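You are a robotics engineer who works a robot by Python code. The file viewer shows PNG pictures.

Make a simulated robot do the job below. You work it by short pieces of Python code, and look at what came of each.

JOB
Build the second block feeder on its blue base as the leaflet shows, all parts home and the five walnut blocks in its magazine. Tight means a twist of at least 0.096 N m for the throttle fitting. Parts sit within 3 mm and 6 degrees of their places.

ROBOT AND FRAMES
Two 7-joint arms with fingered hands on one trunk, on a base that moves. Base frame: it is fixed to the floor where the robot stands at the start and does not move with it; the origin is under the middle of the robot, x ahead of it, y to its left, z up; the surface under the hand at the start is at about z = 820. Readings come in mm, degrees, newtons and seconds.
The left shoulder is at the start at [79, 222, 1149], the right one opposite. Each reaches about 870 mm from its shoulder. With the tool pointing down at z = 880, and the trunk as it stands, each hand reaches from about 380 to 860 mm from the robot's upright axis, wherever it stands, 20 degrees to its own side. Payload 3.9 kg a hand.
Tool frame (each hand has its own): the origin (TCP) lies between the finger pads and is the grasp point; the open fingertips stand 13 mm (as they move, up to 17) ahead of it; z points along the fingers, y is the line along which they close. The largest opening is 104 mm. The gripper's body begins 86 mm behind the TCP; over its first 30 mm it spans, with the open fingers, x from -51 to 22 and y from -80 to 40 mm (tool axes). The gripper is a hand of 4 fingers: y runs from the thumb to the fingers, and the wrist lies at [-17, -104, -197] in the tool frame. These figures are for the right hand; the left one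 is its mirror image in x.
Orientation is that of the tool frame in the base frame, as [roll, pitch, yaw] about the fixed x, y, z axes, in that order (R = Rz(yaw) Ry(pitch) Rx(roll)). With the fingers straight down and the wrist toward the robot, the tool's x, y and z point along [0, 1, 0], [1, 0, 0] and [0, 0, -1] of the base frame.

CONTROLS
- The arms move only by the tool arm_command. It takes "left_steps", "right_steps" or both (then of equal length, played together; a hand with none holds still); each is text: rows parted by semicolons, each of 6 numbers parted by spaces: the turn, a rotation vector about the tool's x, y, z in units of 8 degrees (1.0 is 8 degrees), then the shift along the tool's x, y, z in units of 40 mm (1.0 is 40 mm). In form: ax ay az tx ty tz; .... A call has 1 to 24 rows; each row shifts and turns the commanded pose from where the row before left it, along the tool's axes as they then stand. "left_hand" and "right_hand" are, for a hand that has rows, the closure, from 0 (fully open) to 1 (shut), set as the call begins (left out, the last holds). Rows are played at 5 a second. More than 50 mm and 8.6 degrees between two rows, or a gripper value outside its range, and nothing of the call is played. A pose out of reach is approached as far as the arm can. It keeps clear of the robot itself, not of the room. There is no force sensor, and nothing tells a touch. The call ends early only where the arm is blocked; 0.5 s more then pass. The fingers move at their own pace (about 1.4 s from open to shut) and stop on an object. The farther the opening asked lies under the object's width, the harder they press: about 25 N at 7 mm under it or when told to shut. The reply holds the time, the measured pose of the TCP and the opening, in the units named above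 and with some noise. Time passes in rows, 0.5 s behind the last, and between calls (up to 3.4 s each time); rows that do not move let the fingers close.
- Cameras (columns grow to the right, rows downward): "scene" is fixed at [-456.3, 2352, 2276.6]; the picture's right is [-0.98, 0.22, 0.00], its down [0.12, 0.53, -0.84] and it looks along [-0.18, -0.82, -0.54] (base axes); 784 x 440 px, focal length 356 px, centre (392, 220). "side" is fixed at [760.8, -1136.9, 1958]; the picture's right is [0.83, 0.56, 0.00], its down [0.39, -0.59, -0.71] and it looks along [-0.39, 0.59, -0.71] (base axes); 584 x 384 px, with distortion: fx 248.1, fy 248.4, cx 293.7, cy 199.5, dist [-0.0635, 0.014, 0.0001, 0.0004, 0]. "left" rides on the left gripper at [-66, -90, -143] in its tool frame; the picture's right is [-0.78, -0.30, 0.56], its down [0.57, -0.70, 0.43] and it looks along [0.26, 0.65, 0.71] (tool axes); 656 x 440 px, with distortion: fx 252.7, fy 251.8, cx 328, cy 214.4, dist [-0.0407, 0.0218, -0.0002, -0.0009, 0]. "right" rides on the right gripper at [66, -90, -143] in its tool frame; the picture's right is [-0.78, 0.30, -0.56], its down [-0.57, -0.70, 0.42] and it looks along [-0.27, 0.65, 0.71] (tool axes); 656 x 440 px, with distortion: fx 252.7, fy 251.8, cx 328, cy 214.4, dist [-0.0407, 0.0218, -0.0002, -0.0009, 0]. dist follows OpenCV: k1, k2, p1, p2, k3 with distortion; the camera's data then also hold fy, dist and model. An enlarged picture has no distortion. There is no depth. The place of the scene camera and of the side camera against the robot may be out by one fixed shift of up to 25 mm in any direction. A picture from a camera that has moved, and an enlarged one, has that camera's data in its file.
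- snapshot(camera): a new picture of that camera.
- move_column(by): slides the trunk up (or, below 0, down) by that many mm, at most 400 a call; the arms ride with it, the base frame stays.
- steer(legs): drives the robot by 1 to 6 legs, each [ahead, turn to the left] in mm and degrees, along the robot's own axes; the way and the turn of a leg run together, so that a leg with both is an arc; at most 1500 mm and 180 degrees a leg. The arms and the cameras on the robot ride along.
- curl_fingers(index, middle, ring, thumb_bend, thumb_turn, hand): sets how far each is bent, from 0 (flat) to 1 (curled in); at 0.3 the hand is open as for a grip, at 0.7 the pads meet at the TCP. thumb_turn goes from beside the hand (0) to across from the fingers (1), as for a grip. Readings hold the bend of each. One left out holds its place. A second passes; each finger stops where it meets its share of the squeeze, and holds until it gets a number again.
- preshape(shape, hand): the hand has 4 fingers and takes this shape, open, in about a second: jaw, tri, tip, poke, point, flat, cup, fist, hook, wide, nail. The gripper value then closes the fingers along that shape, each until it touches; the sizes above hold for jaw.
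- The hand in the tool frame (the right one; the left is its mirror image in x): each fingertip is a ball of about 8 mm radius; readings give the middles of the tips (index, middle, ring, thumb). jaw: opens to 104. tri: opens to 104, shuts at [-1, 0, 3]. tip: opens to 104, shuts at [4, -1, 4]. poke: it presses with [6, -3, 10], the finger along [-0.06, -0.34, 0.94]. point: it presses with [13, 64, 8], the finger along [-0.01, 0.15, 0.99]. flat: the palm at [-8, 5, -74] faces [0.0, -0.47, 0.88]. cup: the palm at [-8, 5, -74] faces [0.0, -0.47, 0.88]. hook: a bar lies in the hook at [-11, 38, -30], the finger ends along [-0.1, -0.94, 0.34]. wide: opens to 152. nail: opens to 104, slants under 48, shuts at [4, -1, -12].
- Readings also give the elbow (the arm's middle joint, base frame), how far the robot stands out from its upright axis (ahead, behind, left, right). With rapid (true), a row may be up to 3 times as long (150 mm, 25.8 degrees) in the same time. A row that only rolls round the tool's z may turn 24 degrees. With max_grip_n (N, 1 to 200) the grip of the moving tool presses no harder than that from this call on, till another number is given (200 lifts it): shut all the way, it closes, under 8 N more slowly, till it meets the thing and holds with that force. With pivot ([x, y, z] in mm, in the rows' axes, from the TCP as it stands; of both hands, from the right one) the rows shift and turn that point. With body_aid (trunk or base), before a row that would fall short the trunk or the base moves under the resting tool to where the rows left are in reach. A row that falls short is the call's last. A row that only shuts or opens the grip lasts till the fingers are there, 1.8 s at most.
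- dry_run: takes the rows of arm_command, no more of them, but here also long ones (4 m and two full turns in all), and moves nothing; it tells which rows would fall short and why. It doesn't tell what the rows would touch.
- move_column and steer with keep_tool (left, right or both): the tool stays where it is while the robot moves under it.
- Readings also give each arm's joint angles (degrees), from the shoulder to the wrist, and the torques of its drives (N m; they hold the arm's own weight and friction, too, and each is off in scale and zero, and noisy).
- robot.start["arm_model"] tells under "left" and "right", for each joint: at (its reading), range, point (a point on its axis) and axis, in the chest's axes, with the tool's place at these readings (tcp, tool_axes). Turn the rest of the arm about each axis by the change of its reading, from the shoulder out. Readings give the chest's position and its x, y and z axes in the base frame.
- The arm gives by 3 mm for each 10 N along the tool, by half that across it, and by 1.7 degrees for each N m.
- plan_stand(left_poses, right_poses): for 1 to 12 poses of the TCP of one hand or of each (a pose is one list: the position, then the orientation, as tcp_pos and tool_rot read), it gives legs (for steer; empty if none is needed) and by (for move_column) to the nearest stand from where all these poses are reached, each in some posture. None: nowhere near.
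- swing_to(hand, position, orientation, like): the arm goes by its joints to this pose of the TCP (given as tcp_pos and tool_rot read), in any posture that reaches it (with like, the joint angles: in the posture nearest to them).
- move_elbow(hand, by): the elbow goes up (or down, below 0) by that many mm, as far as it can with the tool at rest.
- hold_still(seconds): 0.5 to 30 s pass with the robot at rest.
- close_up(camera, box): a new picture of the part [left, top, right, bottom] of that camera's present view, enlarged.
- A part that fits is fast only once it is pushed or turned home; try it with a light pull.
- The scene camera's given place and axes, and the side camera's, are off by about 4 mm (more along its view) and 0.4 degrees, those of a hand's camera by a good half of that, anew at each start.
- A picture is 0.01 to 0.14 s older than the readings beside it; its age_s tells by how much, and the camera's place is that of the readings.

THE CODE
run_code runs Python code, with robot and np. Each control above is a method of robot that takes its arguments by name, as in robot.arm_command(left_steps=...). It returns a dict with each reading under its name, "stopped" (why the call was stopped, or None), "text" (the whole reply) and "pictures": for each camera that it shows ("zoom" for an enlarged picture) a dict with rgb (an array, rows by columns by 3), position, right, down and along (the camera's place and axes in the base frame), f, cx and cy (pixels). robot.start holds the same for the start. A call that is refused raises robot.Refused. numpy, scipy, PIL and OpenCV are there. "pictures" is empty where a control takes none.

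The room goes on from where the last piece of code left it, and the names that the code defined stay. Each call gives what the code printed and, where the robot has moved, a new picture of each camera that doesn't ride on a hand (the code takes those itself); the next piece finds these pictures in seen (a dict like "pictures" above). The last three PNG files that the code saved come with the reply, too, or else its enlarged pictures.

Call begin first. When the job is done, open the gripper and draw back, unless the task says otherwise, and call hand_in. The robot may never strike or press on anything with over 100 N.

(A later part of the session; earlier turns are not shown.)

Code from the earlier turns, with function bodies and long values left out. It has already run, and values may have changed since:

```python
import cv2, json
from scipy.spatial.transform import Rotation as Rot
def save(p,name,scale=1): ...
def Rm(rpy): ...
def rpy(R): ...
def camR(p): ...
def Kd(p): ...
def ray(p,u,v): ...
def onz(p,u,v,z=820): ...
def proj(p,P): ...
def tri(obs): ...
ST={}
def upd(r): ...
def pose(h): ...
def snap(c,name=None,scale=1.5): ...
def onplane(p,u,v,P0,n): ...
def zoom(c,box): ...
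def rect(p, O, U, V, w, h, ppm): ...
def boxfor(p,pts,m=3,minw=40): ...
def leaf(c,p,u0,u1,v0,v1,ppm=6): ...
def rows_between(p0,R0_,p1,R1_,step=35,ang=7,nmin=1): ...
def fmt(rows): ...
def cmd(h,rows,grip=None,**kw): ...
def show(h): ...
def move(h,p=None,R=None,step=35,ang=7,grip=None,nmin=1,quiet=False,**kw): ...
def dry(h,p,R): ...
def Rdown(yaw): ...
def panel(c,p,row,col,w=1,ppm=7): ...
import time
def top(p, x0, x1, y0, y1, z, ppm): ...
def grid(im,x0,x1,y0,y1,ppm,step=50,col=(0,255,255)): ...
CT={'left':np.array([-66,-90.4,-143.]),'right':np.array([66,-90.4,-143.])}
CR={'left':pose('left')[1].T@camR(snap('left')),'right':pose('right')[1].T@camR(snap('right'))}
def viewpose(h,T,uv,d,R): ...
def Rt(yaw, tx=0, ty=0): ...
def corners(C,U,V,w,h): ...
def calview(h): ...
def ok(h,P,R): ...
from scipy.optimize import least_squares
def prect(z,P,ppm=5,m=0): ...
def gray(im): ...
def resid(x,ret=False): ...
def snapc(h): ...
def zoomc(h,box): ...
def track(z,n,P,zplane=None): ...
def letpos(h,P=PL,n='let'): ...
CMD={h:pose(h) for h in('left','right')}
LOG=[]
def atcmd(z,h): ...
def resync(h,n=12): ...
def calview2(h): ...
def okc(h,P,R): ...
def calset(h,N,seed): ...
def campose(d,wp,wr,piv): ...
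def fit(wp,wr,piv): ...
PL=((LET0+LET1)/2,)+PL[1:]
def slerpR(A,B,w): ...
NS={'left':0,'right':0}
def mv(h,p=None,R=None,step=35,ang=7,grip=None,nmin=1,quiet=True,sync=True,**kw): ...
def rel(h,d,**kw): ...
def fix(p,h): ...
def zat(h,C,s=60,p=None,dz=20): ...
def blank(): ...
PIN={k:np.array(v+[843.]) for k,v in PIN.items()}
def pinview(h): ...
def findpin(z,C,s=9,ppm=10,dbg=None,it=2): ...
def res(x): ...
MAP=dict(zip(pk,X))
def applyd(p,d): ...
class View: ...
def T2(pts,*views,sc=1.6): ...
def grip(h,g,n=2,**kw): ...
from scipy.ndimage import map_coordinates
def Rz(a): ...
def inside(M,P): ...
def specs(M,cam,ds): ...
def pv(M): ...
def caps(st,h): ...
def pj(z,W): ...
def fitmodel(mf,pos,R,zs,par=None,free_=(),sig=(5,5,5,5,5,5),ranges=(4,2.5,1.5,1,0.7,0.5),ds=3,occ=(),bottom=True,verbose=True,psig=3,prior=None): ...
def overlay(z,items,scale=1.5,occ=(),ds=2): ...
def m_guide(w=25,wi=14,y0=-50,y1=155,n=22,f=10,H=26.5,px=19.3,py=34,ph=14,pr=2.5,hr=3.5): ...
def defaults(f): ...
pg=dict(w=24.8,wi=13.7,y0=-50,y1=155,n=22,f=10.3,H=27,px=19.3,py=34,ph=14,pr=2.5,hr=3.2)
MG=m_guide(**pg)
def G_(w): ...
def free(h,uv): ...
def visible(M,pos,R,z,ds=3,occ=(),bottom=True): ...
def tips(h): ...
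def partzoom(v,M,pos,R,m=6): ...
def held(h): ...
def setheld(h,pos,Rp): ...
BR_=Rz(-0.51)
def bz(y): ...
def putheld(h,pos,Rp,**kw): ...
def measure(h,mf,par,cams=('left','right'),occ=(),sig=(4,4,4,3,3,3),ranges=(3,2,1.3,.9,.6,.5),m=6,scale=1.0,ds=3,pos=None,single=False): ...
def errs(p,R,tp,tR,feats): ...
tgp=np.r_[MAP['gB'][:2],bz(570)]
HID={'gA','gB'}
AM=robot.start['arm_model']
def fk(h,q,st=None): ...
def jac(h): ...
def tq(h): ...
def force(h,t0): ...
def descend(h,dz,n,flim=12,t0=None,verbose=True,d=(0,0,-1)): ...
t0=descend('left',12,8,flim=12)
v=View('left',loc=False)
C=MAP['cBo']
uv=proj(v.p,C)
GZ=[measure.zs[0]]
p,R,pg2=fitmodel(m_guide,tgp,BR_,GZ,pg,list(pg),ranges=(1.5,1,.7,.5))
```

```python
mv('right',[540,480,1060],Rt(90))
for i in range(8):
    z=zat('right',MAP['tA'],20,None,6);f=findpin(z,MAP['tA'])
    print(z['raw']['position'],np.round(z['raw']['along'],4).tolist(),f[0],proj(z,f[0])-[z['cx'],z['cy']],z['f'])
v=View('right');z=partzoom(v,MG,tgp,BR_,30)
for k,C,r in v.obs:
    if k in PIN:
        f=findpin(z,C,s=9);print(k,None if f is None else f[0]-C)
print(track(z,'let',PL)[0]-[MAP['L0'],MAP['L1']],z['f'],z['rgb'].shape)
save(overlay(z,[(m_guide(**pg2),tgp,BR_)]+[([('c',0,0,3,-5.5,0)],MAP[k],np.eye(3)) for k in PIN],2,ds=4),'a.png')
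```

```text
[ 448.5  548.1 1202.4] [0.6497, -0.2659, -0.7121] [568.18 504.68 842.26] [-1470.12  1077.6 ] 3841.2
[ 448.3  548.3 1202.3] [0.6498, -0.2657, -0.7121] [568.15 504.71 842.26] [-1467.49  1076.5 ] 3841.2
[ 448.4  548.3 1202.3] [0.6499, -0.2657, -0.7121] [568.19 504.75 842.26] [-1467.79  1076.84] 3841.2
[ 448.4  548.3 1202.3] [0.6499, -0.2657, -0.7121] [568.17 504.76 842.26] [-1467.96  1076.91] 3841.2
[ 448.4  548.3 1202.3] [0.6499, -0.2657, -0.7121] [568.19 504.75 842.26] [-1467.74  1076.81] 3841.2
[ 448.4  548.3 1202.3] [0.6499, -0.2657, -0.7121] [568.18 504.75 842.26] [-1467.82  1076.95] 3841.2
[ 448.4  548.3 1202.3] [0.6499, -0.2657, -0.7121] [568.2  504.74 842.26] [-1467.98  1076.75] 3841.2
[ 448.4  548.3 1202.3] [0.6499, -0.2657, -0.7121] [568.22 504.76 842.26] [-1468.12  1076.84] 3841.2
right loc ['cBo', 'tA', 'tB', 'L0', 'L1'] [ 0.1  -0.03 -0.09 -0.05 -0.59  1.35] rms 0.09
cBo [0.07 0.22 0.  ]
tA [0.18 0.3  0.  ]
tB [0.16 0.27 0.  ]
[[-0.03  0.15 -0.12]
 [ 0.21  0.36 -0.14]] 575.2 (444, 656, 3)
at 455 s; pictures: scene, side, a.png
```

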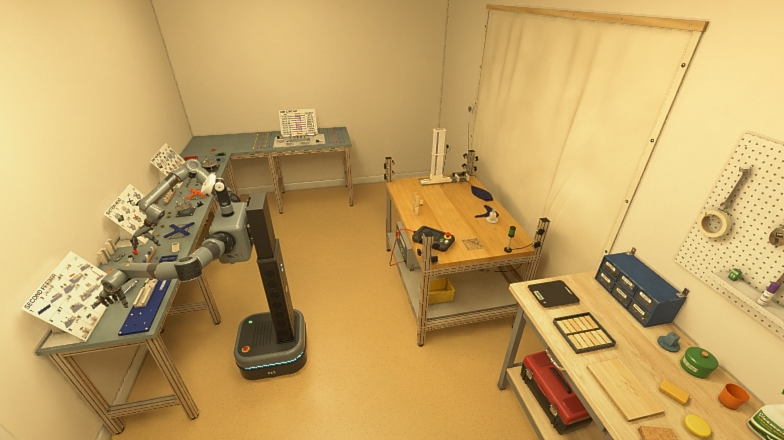

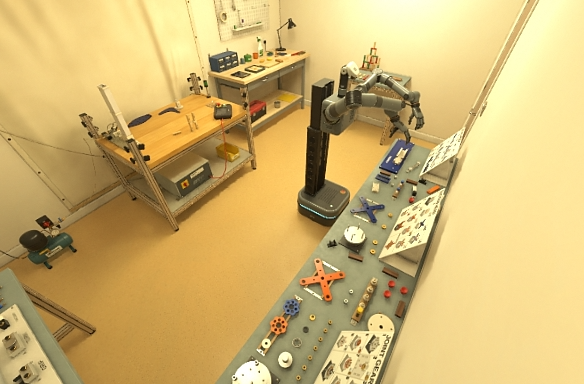

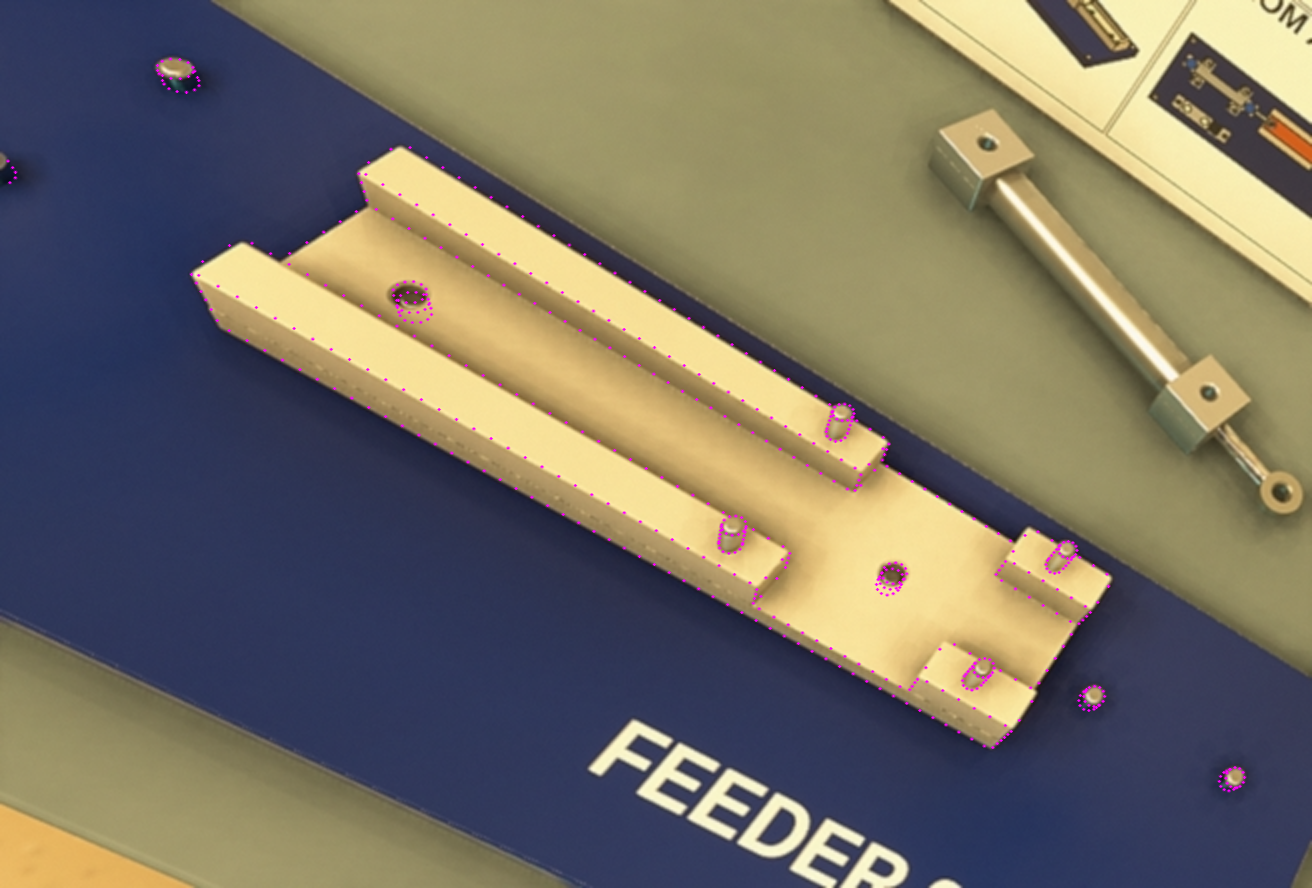

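```python
_fix0=fix
def fix(p,h):
    q=_fix0(p,h);q['cx']-=0.5;q['cy']-=0.5;return q
class Obj:
    def __init__(s,name,mf,par,pos,R,sig=(4,4,4,3,3,3),free=(),psig=3,fixed=False):
        s.name=name;s.mf=mf;s.par=dict(par if par is not None else defaults(mf));s.pos=np.array(pos,float);s.R=R.copy();s.sig=np.array(sig,float);s.free=list(free);s.psig=psig;s.fixed=fixed
    @property
    def M(s): return s.mf(**s.par)
    def t(s): return (s.M,s.pos,s.R)
    def w(s,p): return s.pos+s.R@np.array(p,float)
def vzoom(v,o,m=6):
    z=partzoom(v,*(o.t() if isinstance(o,Obj) else o),m);z['view']=v;return z
def vz(v,C,size=60,dz=20):
    z=v.z(C,size,dz);z['view']=v;return z
def fitscene(objs,zs,ranges=(3,2,1.3,.9,.6,.5),ds=3,verbose=True,occ=(),vsig=(0.12,0.9)):
    views=[]
    for z in zs:
        if not any(z['view'] is v for v in views): views.append(z['view'])
    vi=[[v is z['view'] for v in views].index(True) for z in zs];D=np.zeros((len(views),6))
    G=[cv2.GaussianBlur(np.sqrt(z['rgb'].astype(np.float32)),(0,0),0.9) for z in zs]
    mov=[o for o in objs if not o.fixed];pri=[(o.pos.copy(),o.R.copy(),dict(o.par)) for o in mov]
    for rg in ranges:
        dat=[]
        for iz,(z0,g) in enumerate(zip(zs,G)):
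            z=applyd(z0,D[vi[iz]])
            for o in objs:
                M=o.M;I,A,T,w=visible(M,o.pos,o.R,z,ds,[x.t() for x in objs if x is not o]+list(occ))
                if len(I)<2: continue
                Pl=np.einsum('nij,nj->ni',A,pv(M)[I]);W=Pl@o.R.T+o.pos;uv,sc=pj(z,W);t=pj(z,W+T@o.R.T*.5)[0]-uv
                tl=np.linalg.norm(t,axis=1);t/=tl[:,None]+1e-9;n=np.c_[-t[:,1],t[:,0]];w=w*(tl*sc>0.12)
                k=max(2.0,(min(rg,1.5) if o.fixed else rg)/sc.mean());s=np.arange(-np.ceil(k)-1,np.ceil(k)+1.01,0.5);pr=0
                for o_ in(-1.5,0,1.5):
                    xy=uv[:,None]+n[:,None]*s[None,:,None]+t[:,None]*o_
                    pr=pr+np.stack([map_coordinates(g[...,c],[xy[...,1],xy[...,0]],order=1,mode='nearest') for c in range(3)],-1)/3
                gr=np.linalg.norm(pr[:,2:]-pr[:,:-2],axis=2);s=s[1:-1]
                pk_=np.zeros_like(gr,bool);pk_[:,1:-1]=(gr[:,1:-1]>=gr[:,2:])&(gr[:,1:-1]>gr[:,:-2])
                sco=np.where(pk_,np.minimum(gr,1.2)**0.8*np.exp(-0.5*(s/k*1.3)**2),0);j=np.clip(sco.argmax(1),1,len(s)-2);ar=np.arange(len(j))
                a,b,c=gr[ar,j-1],gr[ar,j],gr[ar,j+1];off=s[j]+0.5*np.clip(0.5*(a-c)/np.minimum(a-2*b+c,-1e-6),-1,1)
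                w=w*np.clip((b-0.08)/0.35,0,1)*(sco.max(1)>0)
                dat.append((iz,o,I,A,Pl,n,uv+n*off[:,None],sc,w))
        nv=len(views)*6;sg=max(0.12,rg*0.22)
        def unpack(x):
            out={};i=nv
            for o in mov:
                p2=dict(o.par)
                for k_,d in zip(o.free,x[i+6:]): p2[k_]=o.par[k_]+d
                out[id(o)]=(o.pos+x[i:i+3],Rot.from_rotvec(np.radians(x[i+3:i+6])).as_matrix()@o.R,p2);i+=6+len(o.free)
            return D+x[:nv].reshape(-1,6),out
        def res(x,raw=False):
            Dn,st=unpack(x);out=[];zz=[applyd(z,Dn[vi[i]]) for i,z in enumerate(zs)];V={id(o):pv(o.mf(**st[id(o)][2])) for o in mov if o.free}
            for iz,o,I,A,Pl,n,tg,sc,w in dat:
                p_,R_=(o.pos,o.R) if o.fixed else st[id(o)][:2]
                if id(o) in V: Pl=np.einsum('nij,nj->ni',A,V[id(o)][I])
                e=((pj(zz[iz],Pl@R_.T+p_)[0]-tg)*n).sum(1)*sc
                out.append((o,iz,e[w>0.3]) if raw else 0.4*w*np.sign(e)*np.sqrt(np.log1p((e/sg)**2)))
            if raw: return out
            for v,d in zip(views,Dn):
                q=applyd(v.p,d);Rq=camR(q)
                for k,C,r in v.obs: Q=(C-q['position'])@Rq;out.append((Q-r*(Q@r))/0.12)
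                out.append((v.d+d)/np.repeat(vsig,3))
            for o,(p0,R00,par0) in zip(mov,pri):
                p_,R_,p2=st[id(o)];out.append(np.r_[(p_-p0)/o.sig[:3],np.degrees(Rot.from_matrix(R_@R00.T).as_rotvec())/o.sig[3:],[(p2[k_]-par0[k_])/o.psig for k_ in o.free]])
            return np.concatenate(out)
        s=least_squares(res,np.zeros(nv+sum(6+len(o.free) for o in mov)),max_nfev=12);E=res(s.x,True);D,st=unpack(s.x)
        for o in mov: o.pos,o.R,o.par=st[id(o)]
    sd=np.sqrt(np.diag(np.linalg.inv(s.jac.T@s.jac)));i=nv
    for o in objs:
        ee=['%d/%d'%((np.abs(e)<0.25).sum(),len(e)) for o_,iz,e in E if o_ is o]
        if verbose:
            if o.fixed: print(' ',o.name,'(fixed)',ee)
            else: print(' ',o.name,o.pos,'rpy',rpy(o.R),ee,'sd',sd[i:i+6],{k:round(float(o.par[k]),1) for k in o.free} or '')
        if not o.fixed: i+=6+len(o.free)
    fitscene.D=[v.d+d for v,d in zip(views,D)]
    return [applyd(z,D[vi[i]]) for i,z in enumerate(zs)]
def showfit(objs,zs,name='a.png',scale=1.0,ds=4):
    ims=[]
    for z in zs:
        im=cv2.resize(z['rgb'],None,fx=scale,fy=scale,interpolation=cv2.INTER_CUBIC)
        for o in objs:
            M=o.M;I,A,T,w=visible(M,o.pos,o.R,z,ds,[x.t() for x in objs if x is not o])
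            if len(I)==0: continue
            for u,v in np.atleast_2d(proj(z,np.einsum('nij,nj->ni',A,pv(M)[I])@o.R.T+o.pos)): cv2.circle(im,(int(((u+.5)*scale-.5)*8),int(((v+.5)*scale-.5)*8)),6,(0,255,255) if o.fixed else (255,0,255),-1,cv2.LINE_AA,3)
        ims.append(im)
    if len(ims)>2:
        if len(ims)%2: ims.append(ims[0]*0)
        save(np.vstack([np.hstack(ims[i:i+2]) for i in range(0,len(ims),2)]),name)
    else: save(np.hstack(ims),name)
guide=Obj('guide',m_guide,pg2,tgp-[0,0,1],BR_,free=list(pg2))
zs=[]
for h,P,R in[('right',[540,480,1060],Rt(90)),('right',[560,380,1000],Rt(90)),('left',[520,800,1080],Rt(90)),('left',[560,860,1000],Rt(55)),('left',[540,720,1000],Rt(90))]:
    mv(h,P,R);zs.append(vzoom(View(h),guide))
t=time.time();zs2=fitscene([guide],zs,ranges=(1.5,1,.7,.5));print(time.time()-t,np.array(fitscene.D));errs(guide.pos,guide.R,tgp,BR_,[(0,0,0),(0,132.5,0)])
for pair in[(0,2),(1,4),(1,3)]:
    o=Obj('g',m_guide,guide.par,guide.pos,guide.R);fitscene([o],[zs[i] for i in pair],ranges=(1,.7,.5))
blank()
```

```text
right loc ['cBo', 'tA', 'tB', 'L0', 'L1'] [ 0.07 -0.05 -0.09  0.11 -0.42  1.17] rms 0.06
right loc ['tA', 'tB'] [-0.04 -0.04 -0.04  0.24 -0.78  0.65] rms 0.04
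left loc ['cAo', 'cAi', 'cBo', 'cBi', 'vA', 'vB', 'tA'] [ 0.04 -0.02 -0.03  0.52  0.33  0.58] rms 0.06
left loc ['cAo', 'cAi', 'cBo', 'cBi', 'vA', 'vB', 'tB', 'L0', 'L1'] [ 0.08  0.01  0.2  -0.44 -0.21 -0.32] rms 0.07
left loc ['vA', 'tA', 'tB'] [ 0.07 -0.01  0.03  0.05  0.05  0.18] rms 0.04
  guide [569.66 570.46 835.85] rpy [-0.15 -0.06 -0.31] ['542/590', '288/434', '549/620', '497/613', '536/589'] sd [0.05 0.06 0.15 0.05 0.08 0.02] {'w': 25.0, 'wi': 13.6, 'y0': -50.1, 'y1': 155.2, 'n': 22.2, 'f': 10.4, 'H': 26.4, 'px': 19.2, 'py': 34.0, 'ph': 13.5, 'pr': 2.5, 'hr': 2.9}
4.553745985031128 [[ 0.13 -0.02 -0.06  0.41 -0.95  1.01]
 [-0.12 -0.14  0.24 -0.73 -0.86  1.18]
 [ 0.    0.06  0.03  1.25  0.54  0.62]
 [ 0.08 -0.04  0.18 -0.73 -0.17 -0.37]
 [ 0.09  0.01  0.04  0.21 -0.1   0.15]]
rot err [-0.15 -0.06  0.2 ] feature errs [array([ 0.34, -0.14, -0.63]), array([-0.12, -0.14, -0.97])]
  g [569.42 570.46 836.07] rpy [-0.23 -0.16 -0.38] ['541/588', '550/619'] sd [0.07 0.06 0.17 0.07 0.08 0.03] 
  g [569.88 570.32 835.79] rpy [-0.1   0.01 -0.24] ['329/434', '539/590'] sd [0.09 0.08 0.17 0.08 0.1  0.04] 
  g [570.05 570.3  835.57] rpy [-0.16  0.   -0.23] ['342/434', '503/614'] sd [0.07 0.09 0.13 0.07 0.09 0.03]
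at 480 s; pictures: scene, side, x.png
```

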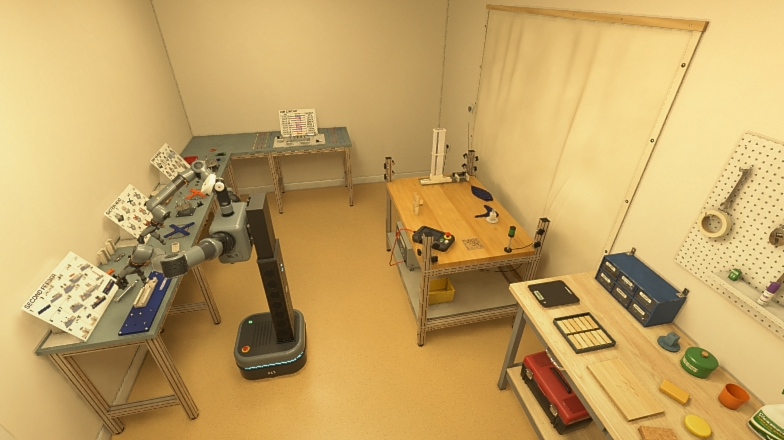

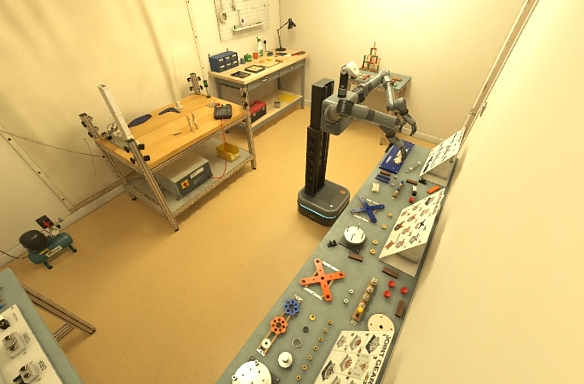

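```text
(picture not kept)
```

```python
guide.fixed=True;guide.free=[]
def bz(y): return 836.0
mv('left',[520,800,1080],Rt(90))
zs=[]
for P,R in[([540,90,980],Rt(90)),([560,190,1000],Rt(135))]:
    if not okc('right',P,R): print(okc.t[:300]);continue
    mv('right',P,R);v=View('right');zs.append(vz(v,[535,190,828],[90,110],20));print(proj(v.p,[535,190,828]))
save(np.vstack([cv2.resize(z['rgb'],None,fx=1.3,fy=1.3,interpolation=cv2.INTER_CUBIC) for z in zs]),'a.png')
```

```text
right no landmarks
[167.37 262.12]
right hand would fall short: row 1, 2, 3, 4, 5, 6, 7 (row 1: joint 7 at its end (1 is at the shoulder); short by 13.0 mm and 7.0 degrees; another posture of the arm reaches the last pose; with body_aid the robot looks for a place from which the rows are in reach)
right fingertips at the last pose, a
at 488 s; pictures: scene, side, a.png
```

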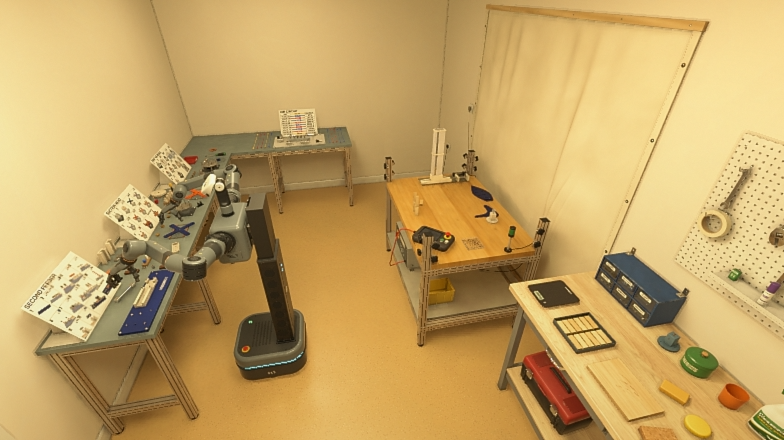

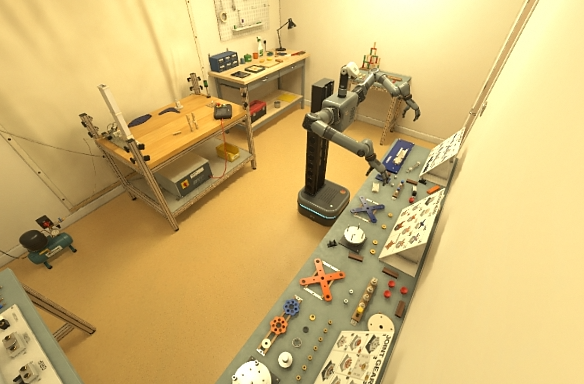

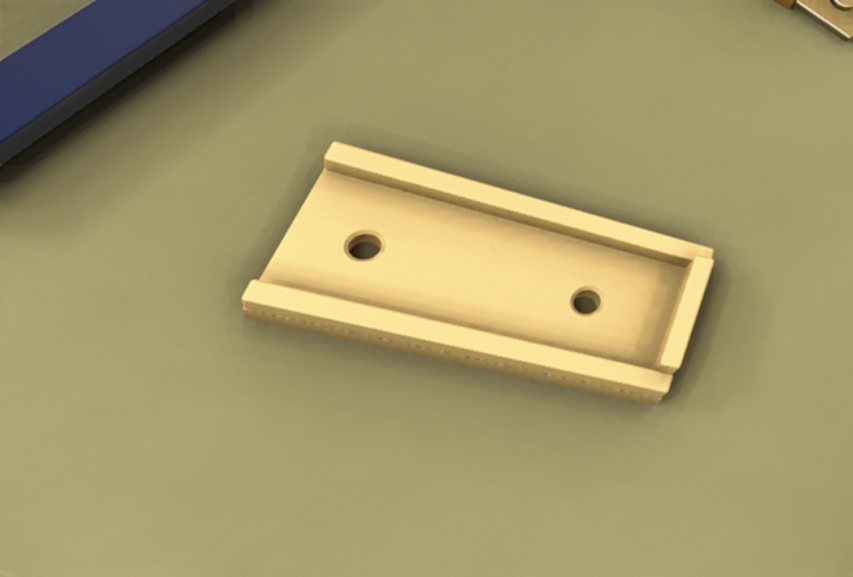

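```python
show('right');show('left');print(ST['right_elbow'],ST['left_elbow'],ST['chest position'])
def fkR(h,q):
    m=AM[h];T=np.eye(4);el=None
    for i in range(7):
        a=np.array(m['axis'][i]);a/=np.linalg.norm(a);c=np.array(m['point'][i])
        if i==3: el=T[:3,:3]@c+T[:3,3]
        Ri=Rot.from_rotvec(a*np.radians(q[i]-m['at'][i])).as_matrix();Ti=np.eye(4);Ti[:3,:3]=Ri;Ti[:3,3]=c-Ri@c;T=T@Ti
    return T[:3,:3]@m['tcp']+T[:3,3],T[:3,:3]@np.array(m['tool_axes']).T,el
def iks(h,P,R,n=16,chest=None,seed=0):
    C=np.array(ST['chest axes']).T;c0=np.array(ST['chest position']) if chest is None else np.array(chest,float)
    Pc=C.T@(np.array(P)-c0);Rc=C.T@R;rg=np.array(AM[h]['range']);mid=rg.mean(1);hw=(rg[:,1]-rg[:,0])/2;rng=np.random.default_rng(seed);out=[]
    def res(q):
        p,R_,el=fkR(h,q);return np.r_[(p-Pc)/2,np.degrees(Rot.from_matrix(R_@Rc.T).as_rotvec()),((q-mid)/hw)**3*0.3]
    for i in range(n):
        s=least_squares(res,mid+hw*rng.uniform(-.7,.7,7),bounds=(rg[:,0],rg[:,1]),max_nfev=60)
        if np.linalg.norm(s.fun[:6])<0.5 and not any(np.abs(s.x-o[1]).max()<15 for o in out):
            out.append((np.min(hw-np.abs(s.x-mid)),s.x,c0+C@fkR(h,s.x)[2]))
    return sorted(out,key=lambda o:-o[0])
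for P,yaw in[([535,190,850],105),([570,480,860],90),([880,380,850],65),([920,230,900],180),([920,230,900],0),([560,380,1000],90)]:
    print(P,yaw)
    for o in iks('right',P,Rt(yaw),10): print('   %.0f'%o[0],np.round(o[1]),np.round(o[2]))
```

```text
right [537.7, 92.3, 980.9] [-180.0, 0.4, 89.3] w 94.8 q [111.1, 110.7, -122.4, 102.3, -81.6, 40.2, -172.2] t 486.7
left [520.6, 799.9, 1079.7] [-179.9, -0.3, 90.0] w 67.8 q [113.0, 112.2, -102.6, 139.4, 78.9, -62.4, 55.2] t 486.7
[106.3, 22.8, 1252.2] [120.7, 1013.0, 1262.1] [16.1, 518.6, 1152.3]
[535, 190, 850] 105
   22 [ -0.  52.  -6. 122.  46. -68.  13.] [104.  68. 971.]
   11 [   3.   31.   16.  106. -135.   80.  161.] [122. 135. 912.]
   9 [ 112.  -11.  138.  106.  -54.  -68. -102.] [ 357.  431. 1221.]
   1 [  48.   96.  -69.  105.  -92.   28. -171.] [ 159.   14. 1194.]
[570, 480, 860] 90
   40 [  90.   48.  -95.  101. -124.   60.  -96.] [ 361.  174. 1209.]
   30 [ 48.  41. -64. 114.  25. -84.  77.] [ 308.  153. 1020.]
   28 [ 63.  48. -79. 116.  33. -76.  89.] [ 333.  140. 1091.]
   27 [  85.   51. -101.  117.   40.  -64.  103.] [ 354.  155. 1183.]
   24 [ 31.  23. -46. 110.   9. -91.  57.] [257. 214. 930.]
   21 [  54.   43.  -54.  103. -143.   80. -117.] [ 325.  149. 1055.]
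[880, 380, 850] 65
[920, 230, 900] 180
[920, 230, 900] 0
[560, 380, 1000] 90
   32 [  94.   76.  -84.  112. -107.   64. -118.] [ 272.   80. 1256.]
   32 [  67.   70.  -51.  112. -116.   78. -124.] [ 280.   70. 1171.]
   29 [  54.   62.  -36.  112. -124.   86. -129.] [ 284.   78. 1115.]
   13 [ 61.  69. -57. 131.  53. -81.  74.] [ 274.   65. 1149.]
   12 [ 84.  77. -81. 132.  58. -69.  81.] [ 267.   67. 1225.]
   7 [  35.   30.  -25.  125.   24. -108.   46.] [274. 177. 962.]
   0 [-51. 147.  54. 125.  71. -47.  87.] [ 230.  127. 1329.]
at 488 s; pictures: none, as the robot has not moved
```

```python
def reset(h): CMD[h]=pose(h);NS[h]=1
def swing(h,P,R,like=None):
    kw={} if like is None else {'like':[float(x) for x in like]}
    r=upd(robot.swing_to(hand=h,position=[float(x) for x in P],orientation=[float(x) for x in rpy(R)],**kw))
    if r['stopped']: print('STOPPED',r['stopped']);reset(h)
    else: CMD[h]=(np.array(P,float),R.copy());NS[h]=3
    show(h);return r
mv('right',[500,150,1120],Rt(80))
for o in iks('right',[520,200,1060],Rt(90),12): print('   %.0f'%o[0],np.round(o[1]),np.round(o[2]))
r=swing('right',[520,200,1060],Rt(90),[40,70,-30,125,55,-80,45])
print(ST['right_elbow'])
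```

```text
20 [  20.  100.   -5.  112.  -92.   66. -152.] [ 123.   11. 1211.]
   18 [ -11.  115.   17.  110.  -80.   53. -154.] [ 108.   34. 1279.]
   12 [ 17.  70.   4. 132.  63. -91.  41.] [ 161.   25. 1071.]
   12 [  7. 102.   4. 132.  80. -64.  49.] [ 109.   12. 1220.]
   8 [142. -15. 134. 114. -82. -66. -71.] [ 273.  487. 1326.]
right [519.7, 199.8, 1060.0] [-179.9, -0.3, 90.1] w 94.8 q [15.1, 82.4, 3.1, 132.0, 70.6, -81.3, 44.8] t 498.2
[138.7, 10.4, 1123.4]
at 498 s; pictures: scene, side
```

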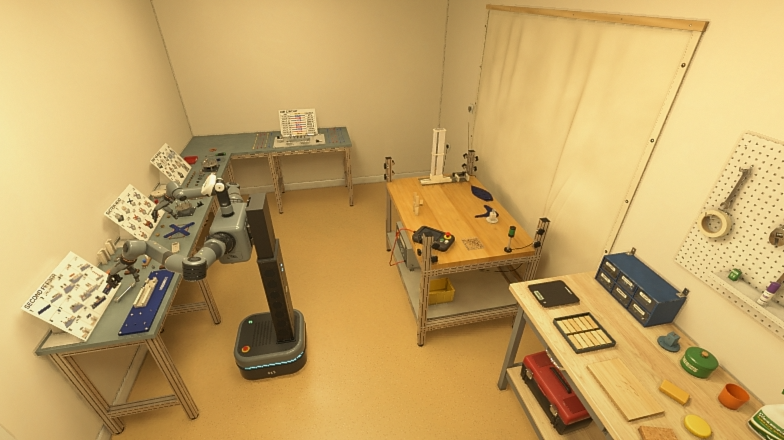

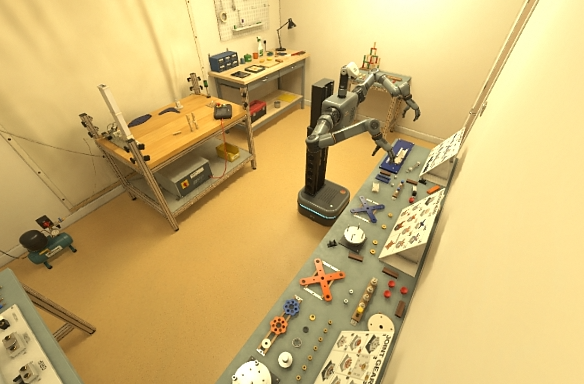

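```python
def look(h,P,R,quiet=True):
    if not okc(h,P,R): print('NO',P,okc.t[:260]);return None
    mv(h,P,R);return View(h,verbose=not quiet)
v=look('right',[560,210,950],Rt(140));zs.append(vz(v,[535,190,828],[90,110],20))
save(zs[1],'a.png',1.3);show('right')
```

```text
right [560.5, 210.1, 949.3] [179.8, 0.2, 140.2] w 94.8 q [20.7, 68.9, -9.2, 112.0, 88.8, -72.3, -20.4] t 502.8
at 505 s; pictures: scene, side, a.png
```

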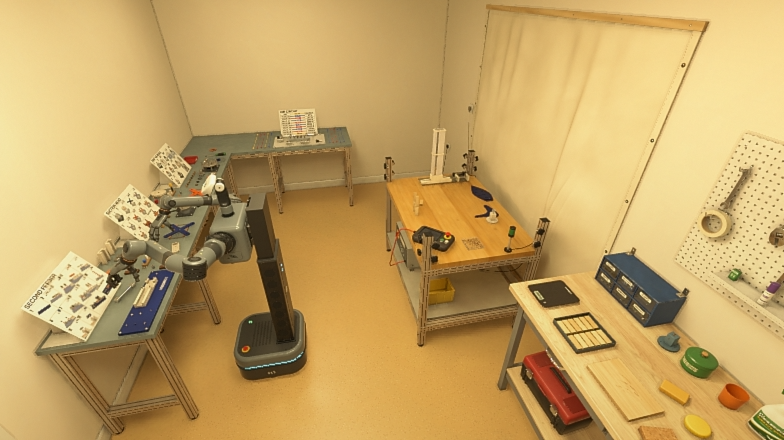

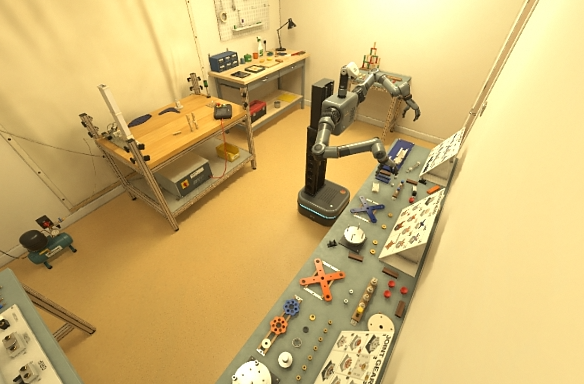

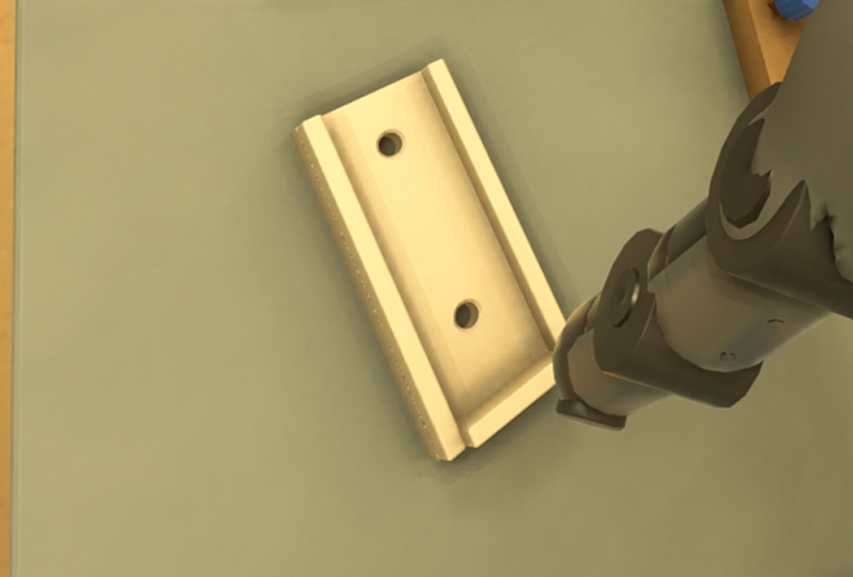

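```python
def local(G,o,a):
    ax=G[a]-G[o];ax[2]=0;L=np.linalg.norm(ax);ax/=L;bx=np.array([ax[1],-ax[0],0]);print('L %.1f yaw %.2f'%(L,np.degrees(np.arctan2(-ax[0],ax[1]))),G[o])
    for n,X in G.items(): print('  ',n,np.round([(X-G[o])@bx,(X-G[o])@ax,X[2]],1))
def T2(pts,*views,sc=1.6,pr=False):
    out={}
    for n,c in pts.items():
        obs=[(v,(c[2*i]+.5)/sc-.5,(c[2*i+1]+.5)/sc-.5) for i,v in enumerate(views) if c[2*i] is not None]
        X,e=tri(obs);out[n]=X
        if pr or e.max()>1: print(n,X,'%.2f'%e.max())
    return out
G=T2({'hA':(364,245,390,143),'hB':(586,301,467,314),'fo':(334,142,443,58),'fi':(325,157,428,65),'ni':(252,280,320,115),'no':(242,298,303,122),'nb':(245,315,293,130),'nro':(667,393,448,461),'end':(677,371,477,447)},zs[0],zs[1],sc=1.3)
local(G,'hB','hA')
```

```text
L 52.0 yaw 13.25 [544.23 169.12 819.57]
   hA [ -0.   52.  812.9]
   hB [  0.    0.  819.6]
   fo [ 21.4  68.6 818.1]
   fi [ 17.   68.5 817.1]
   ni [-17.7  66.2 824.4]
   no [-21.2  66.6 820.6]
   nb [-19.8  67.7 800.6]
   nro [-19.9 -26.3 829.1]
   end [-15.9 -25.4 839. ]
at 505 s; pictures: none, as the robot has not moved
```

```python
def campos(h,P,R): return np.array(P)+R@CT[h]
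def lookat(h,T,az,el,d,uv=None,yaws=range(20,170,10),zmin=930,xmax=700):
    # camera at azimuth az (deg, direction from target to camera), elevation el; pick a tool pose near straight down that has the target in free view
    T=np.array(T,float);c=T+d*np.array([np.cos(np.radians(el))*np.cos(np.radians(az)),np.cos(np.radians(el))*np.sin(np.radians(az)),np.sin(np.radians(el))]);best=[]
    y0=rpy(CMD[h][1])[2]
    for yaw in yaws:
        for tx in(-20,-10,0,10,20):
            for ty in(-20,-10,0,10):
                R=Rt(yaw,tx,ty);P=c-R@CT[h];Q=(T-c)@(R@CR[h])
                if Q[2]<=0 or P[2]<zmin or P[0]>xmax: continue
                u,v_=Q[:2]/Q[2]*250+[328,214]
                if h=='right': u=656-u
                cost=((u-490)/70)**2+((v_-220)/110)**2+(tx/20)**2+(ty/20)**2+((yaw-90)/70)**2
                if u>420 and u<600 and 70<v_<380: best.append((cost,P,R))
    for cost,P,R in sorted(best,key=lambda b:b[0])[:12]:
        if okc(h,P,R): return P,R
    return None
v=look('right',[600,260,960],Rt(70));print(proj(v.p,[535,190,828]),v.p['position'])
pr=lookat('right',[535,190,828],-100,55,300);print(pr[0],rpy(pr[1]))
v=look('right',*pr);zs.append(vz(v,[535,190,828],[90,110],20))
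def m_tray(w=20,t=4,y0=-25,y1=65,f=8,H=14,E=20,te=4,hr=3.5):
    return [('b',-w,w,y0,y1,0,f),('b',w-t,w,y0,y1,f,H),('b',-w,t-w,y0,y1,f,H),('b',t-w,w-t,y0,y0+te,f,E),('h',0,0,hr,f),('h',0,50,hr,f)]
a_=onz(zs[0],586/1.3,301/1.3,828);b_=onz(zs[0],364/1.3,245/1.3,828);print(a_,b_,np.linalg.norm(a_-b_))
tray=Obj('tray',m_tray,None,np.r_[a_[:2],820],Rz(np.degrees(np.arctan2(a_[0]-b_[0],b_[1]-a_[1]))),sig=(3,3,.5,.3,.3,3),free=list(defaults(m_tray)))
z2=fitscene([tray],zs);showfit([tray],z2)
```

```text
[312.3  371.05] [ 541.09  354.1  1101.65]
[617.01  53.65 933.53] [173.53  -7.64 130.43]
[542.36 169.12 828.  ] [529.13 217.17 828.  ] 49.83285224652297
  tray [541.17 169.33 819.8 ] rpy [-0.04 -0.1  15.6 ] ['213/239', '195/236', '201/258'] sd [0.28 0.3  0.39 0.18 0.22 0.08] {'w': 19.9, 't': 4.8, 'y0': -24.9, 'y1': 65.2, 'f': 7.3, 'H': 15.3, 'E': 21.9, 'te': 4.9, 'hr': 3.1}
at 516 s; pictures: scene, side, a.png
```

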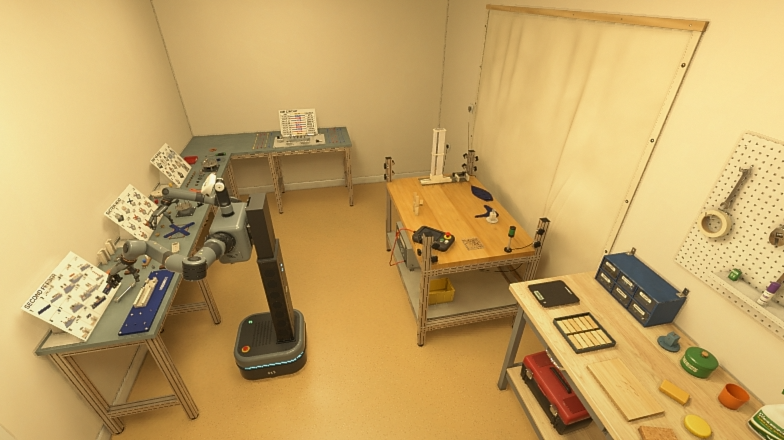

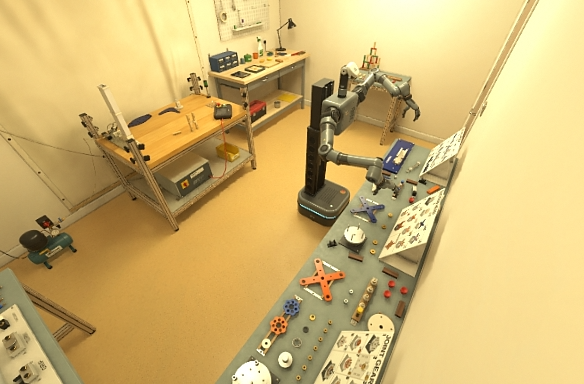

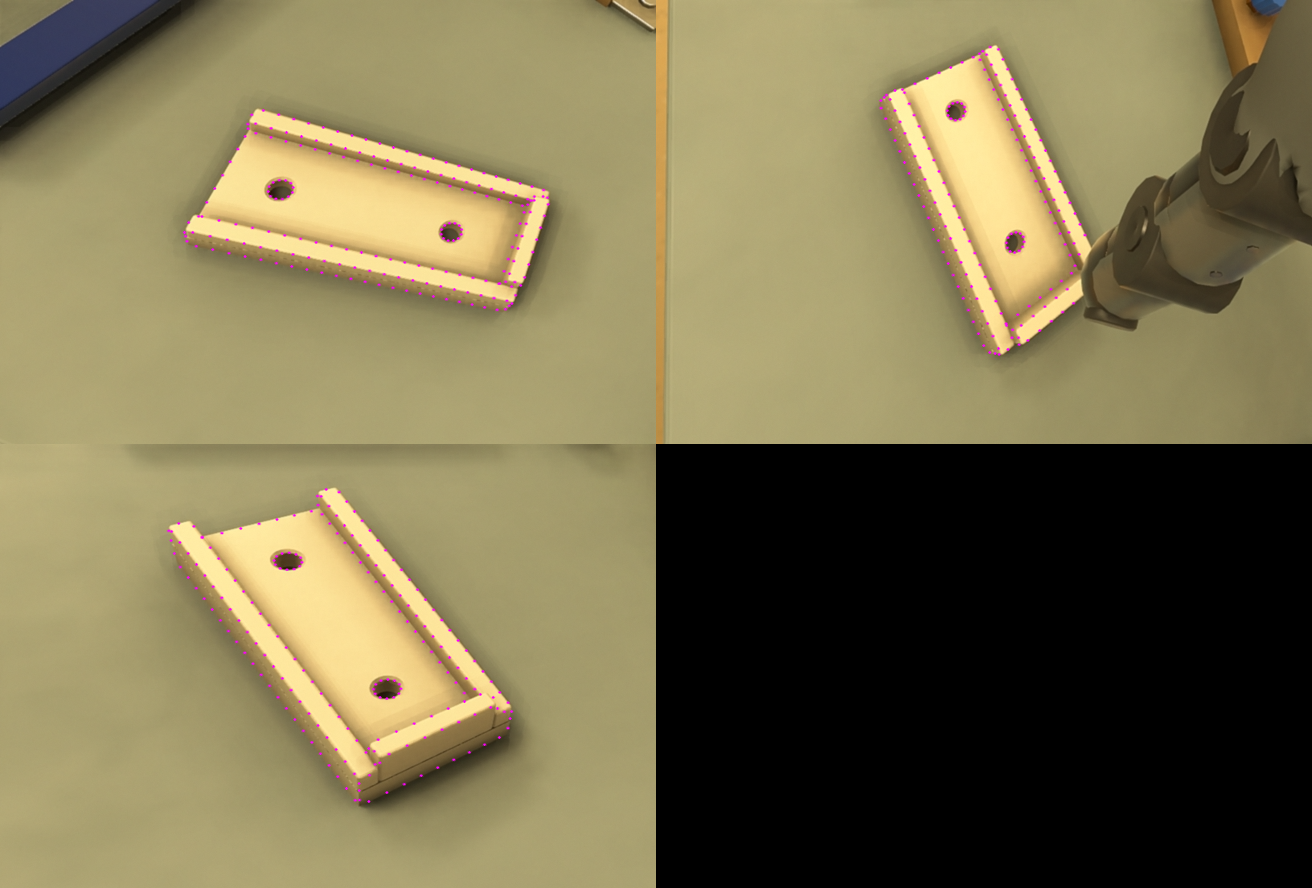

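```python
def m_tray(w=20,t=5,y0=-25,y1=65,f=8,H=16,E=22,te=5,hr=4.2):
    return [('b',-w,w,y0,y1,0,f),('b',w-t,w,y0,y1,f,H),('b',-w,t-w,y0,y1,f,H),('b',t-w,w-t,y0,y0+te,f,E),('h',0,0,hr,f),('h',0,50,hr,f),('h',0,0,hr-1,f-1),('h',0,50,hr-1,f-1)][:6]
tray=Obj('tray',m_tray,None,tray.pos,Rz(15.6));tray.pos[2]=820
FLAT=(4,4,.4,.2,.2,4);AIR=(3,3,3,3,3,3)
def shape(h,s): upd(robot.preshape(shape=s,hand=h))
def yawof(R): return np.degrees(np.arctan2(R[1,0],R[0,0]))
def flat(o,z=None):
    o.R=Rz(yawof(o.R))
    if z is not None: o.pos[2]=z
def hover(h,o,lp,dyaw,opening,up=45,z0=820,fit=True,approach=True):
    # lp: TCP in the part's frame
    P=o.w(lp);R=Rt(yawof(o.R)+dyaw)
    if not okc(h,P+[0,0,up],R): print('NO',okc.t[:300]);return False
    if approach: mv(h,P+[0,0,up+50],R,grip=G_(opening))
    mv(h,P+[0,0,up],R,grip=G_(opening),step=25)
    if fit:
        old=o.pos.copy();o.sig=np.array(FLAT,float);o.free=[];v=View(h,verbose=False);z=fitscene([o],[vzoom(v,o,15)]);showfit([o],z,scale=1.2);flat(o,z0)
        hover.d=fitscene.D[0];print('moved',o.pos-old,'view corr',hover.d)
    return True
def pick(h,o,lp,dyaw,close,lift=40,**kw):
    P=o.w(lp);R=Rt(yawof(o.R)+dyaw)
    mv(h,np.r_[P[:2],max(P[2]+22,CMD[h][0][2]-15)],R,step=15);mv(h,P+[0,0,4],R,step=12);t0=tq(h);mv(h,P,R,step=3,sync=False);F=force(h,t0);print('F down',F,'err',LOG[-1][1])
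    grip(h,G_(close),3,**kw);tips(h);setheld(h,o.pos,o.R)
    rel(h,[0,0,lift],step=8);tips(h);o.pos,o.R=held(h)
def inhand(h,o,cams=None,others=(),m=8,sig=AIR,scale=1.0,show_=True,ranges=(3,2,1.3,.9,.6,.5),free=(),ds=3):
    o.pos,o.R=held(h);o.sig=np.array(sig,float);o.free=list(free)
    zs=[vzoom(View(c),o,m) for c in (cams or (h,))]
    z=fitscene([o]+list(others),zs,ranges=ranges,ds=ds);setheld(h,o.pos,o.R);inhand.zs=z
    if show_: showfit([o]+list(others),z,scale=scale)
shape('right','tri')
mv('right',[560,150,980],Rt(105))
hover('right',tray,[0,17,15],90,60)
```

```text
tray [541.14 169.55 820.06] rpy [-0.03 -0.07 15.7 ] ['125/194'] sd [0.62 0.53 0.36 0.18 0.18 0.18] 
moved [-0.02  0.23  0.  ] view corr [-0.06  0.06 -0.02  0.02 -0.47 -0.85]
at 523 s; pictures: scene, side, a.png
```

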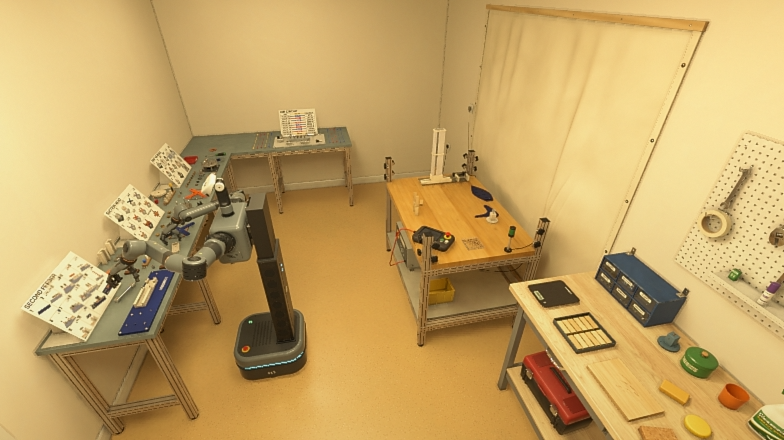

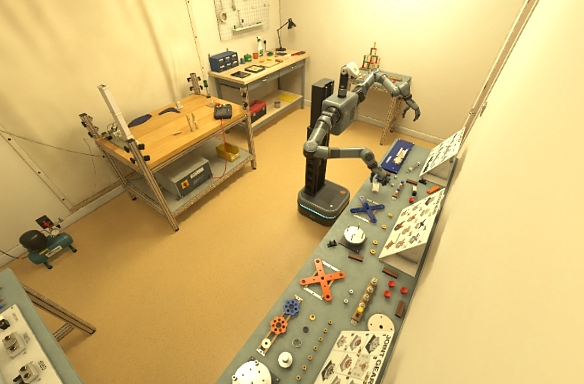

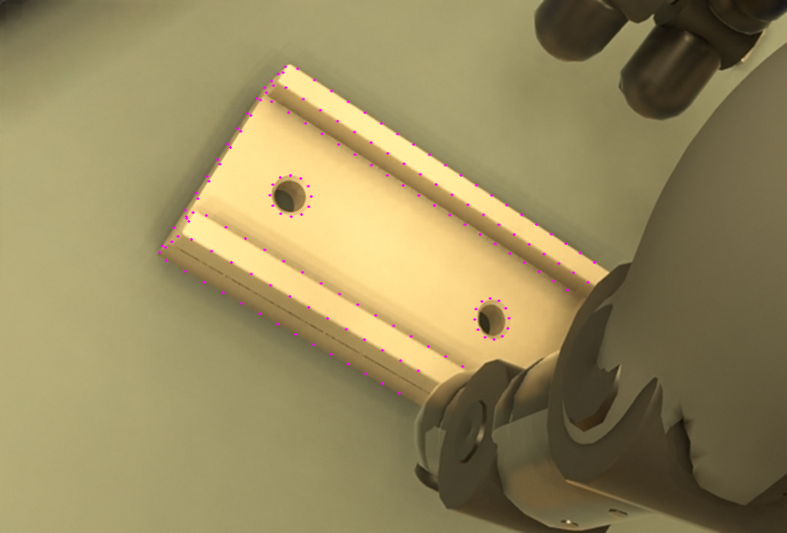

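```python
tray.par['hr']=3.5
pick('right',tray,[0,17,15],90,31,lift=50)
ttp=np.r_[MAP['tB'][:2],836]
print(okc('right',ttp+[0,17,70],Rt(89.5)))
putheld('right',[540,300,920],Rz(5));putheld('right',ttp+[0,-8,60],BR_);putheld('right',ttp+[0,-4,20],BR_,step=12)
pr=lookat('left',ttp+[0,25,20],150,50,300,yaws=range(20,110,10));print(pr and (pr[0],rpy(pr[1])))
```

```text
F down [ 1.67  0.08 -2.23] err [-0.85 -0.82 -0.6 ]
right w 33.7 [[9.0, 24.9, 4.0], [-10.9, 25.1, 3.5], [-30.3, -6.0, -63.3], [-0.8, -25.9, 2.9]] tq [9.93, 6.25, 9.5, 2.55, -1.21, 0.95, -0.01]
right w 34.4 [[9.0, 24.9, 4.0], [-10.9, 25.1, 3.5], [-29.8, -4.7, -65.1], [-0.8, -25.9, 2.9]] tq [10.87, 7.2, 10.09, 1.98, -1.14, 0.97, -0.02]
True
(array([524.75, 625.17, 962.46]), array([170.15,  -1.73,  80.15]))
at 533 s; pictures: scene, side
```

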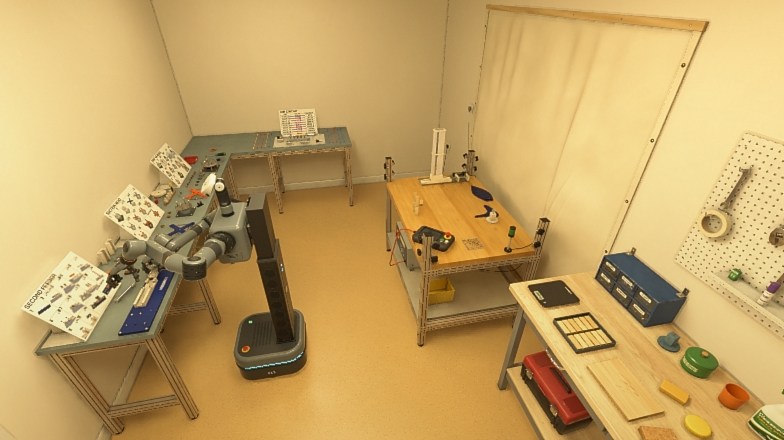

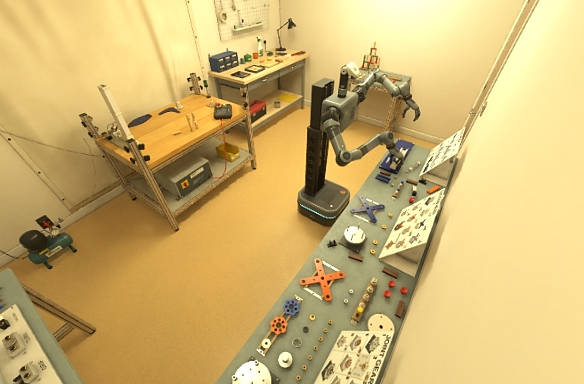

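```python
pr=lookat('left',ttp+[0,25,20],100,48,330,yaws=range(20,110,10));print(pr and (pr[0],rpy(pr[1])))
mv('left',*pr)
HID|={'tA','tB'}
inhand('right',tray,('right','left'),[guide],m=25,free=list(tray.par));errs(tray.pos,tray.R,ttp,BR_,[(0,0,0),(0,50,0)])
```

```text
(array([641.27, 664.83, 961.79]), array([173.53,   7.64,  49.57]))
right no landmarks
left loc ['L0', 'L1'] [-0.02  0.05  0.03 -0.68  0.09  0.42] rms 0.04
  tray [566.68 450.5  855.95] rpy [ 1.52  0.11 -0.8 ] ['113/146', '203/225'] sd [0.12 0.21 0.27 0.19 0.21 0.08] {'w': 20.0, 't': 4.9, 'y0': -25.8, 'y1': 64.4, 'f': 8.1, 'H': 15.8, 'E': 21.9, 'te': 4.8, 'hr': 3.2}
  guide (fixed) ['129/146', '123/135']
rot err [ 1.52  0.09 -0.29] feature errs [array([-1.58, -4.08, 19.95]), array([-1.33, -4.1 , 21.27])]
at 535 s; pictures: scene, side, a.png
```

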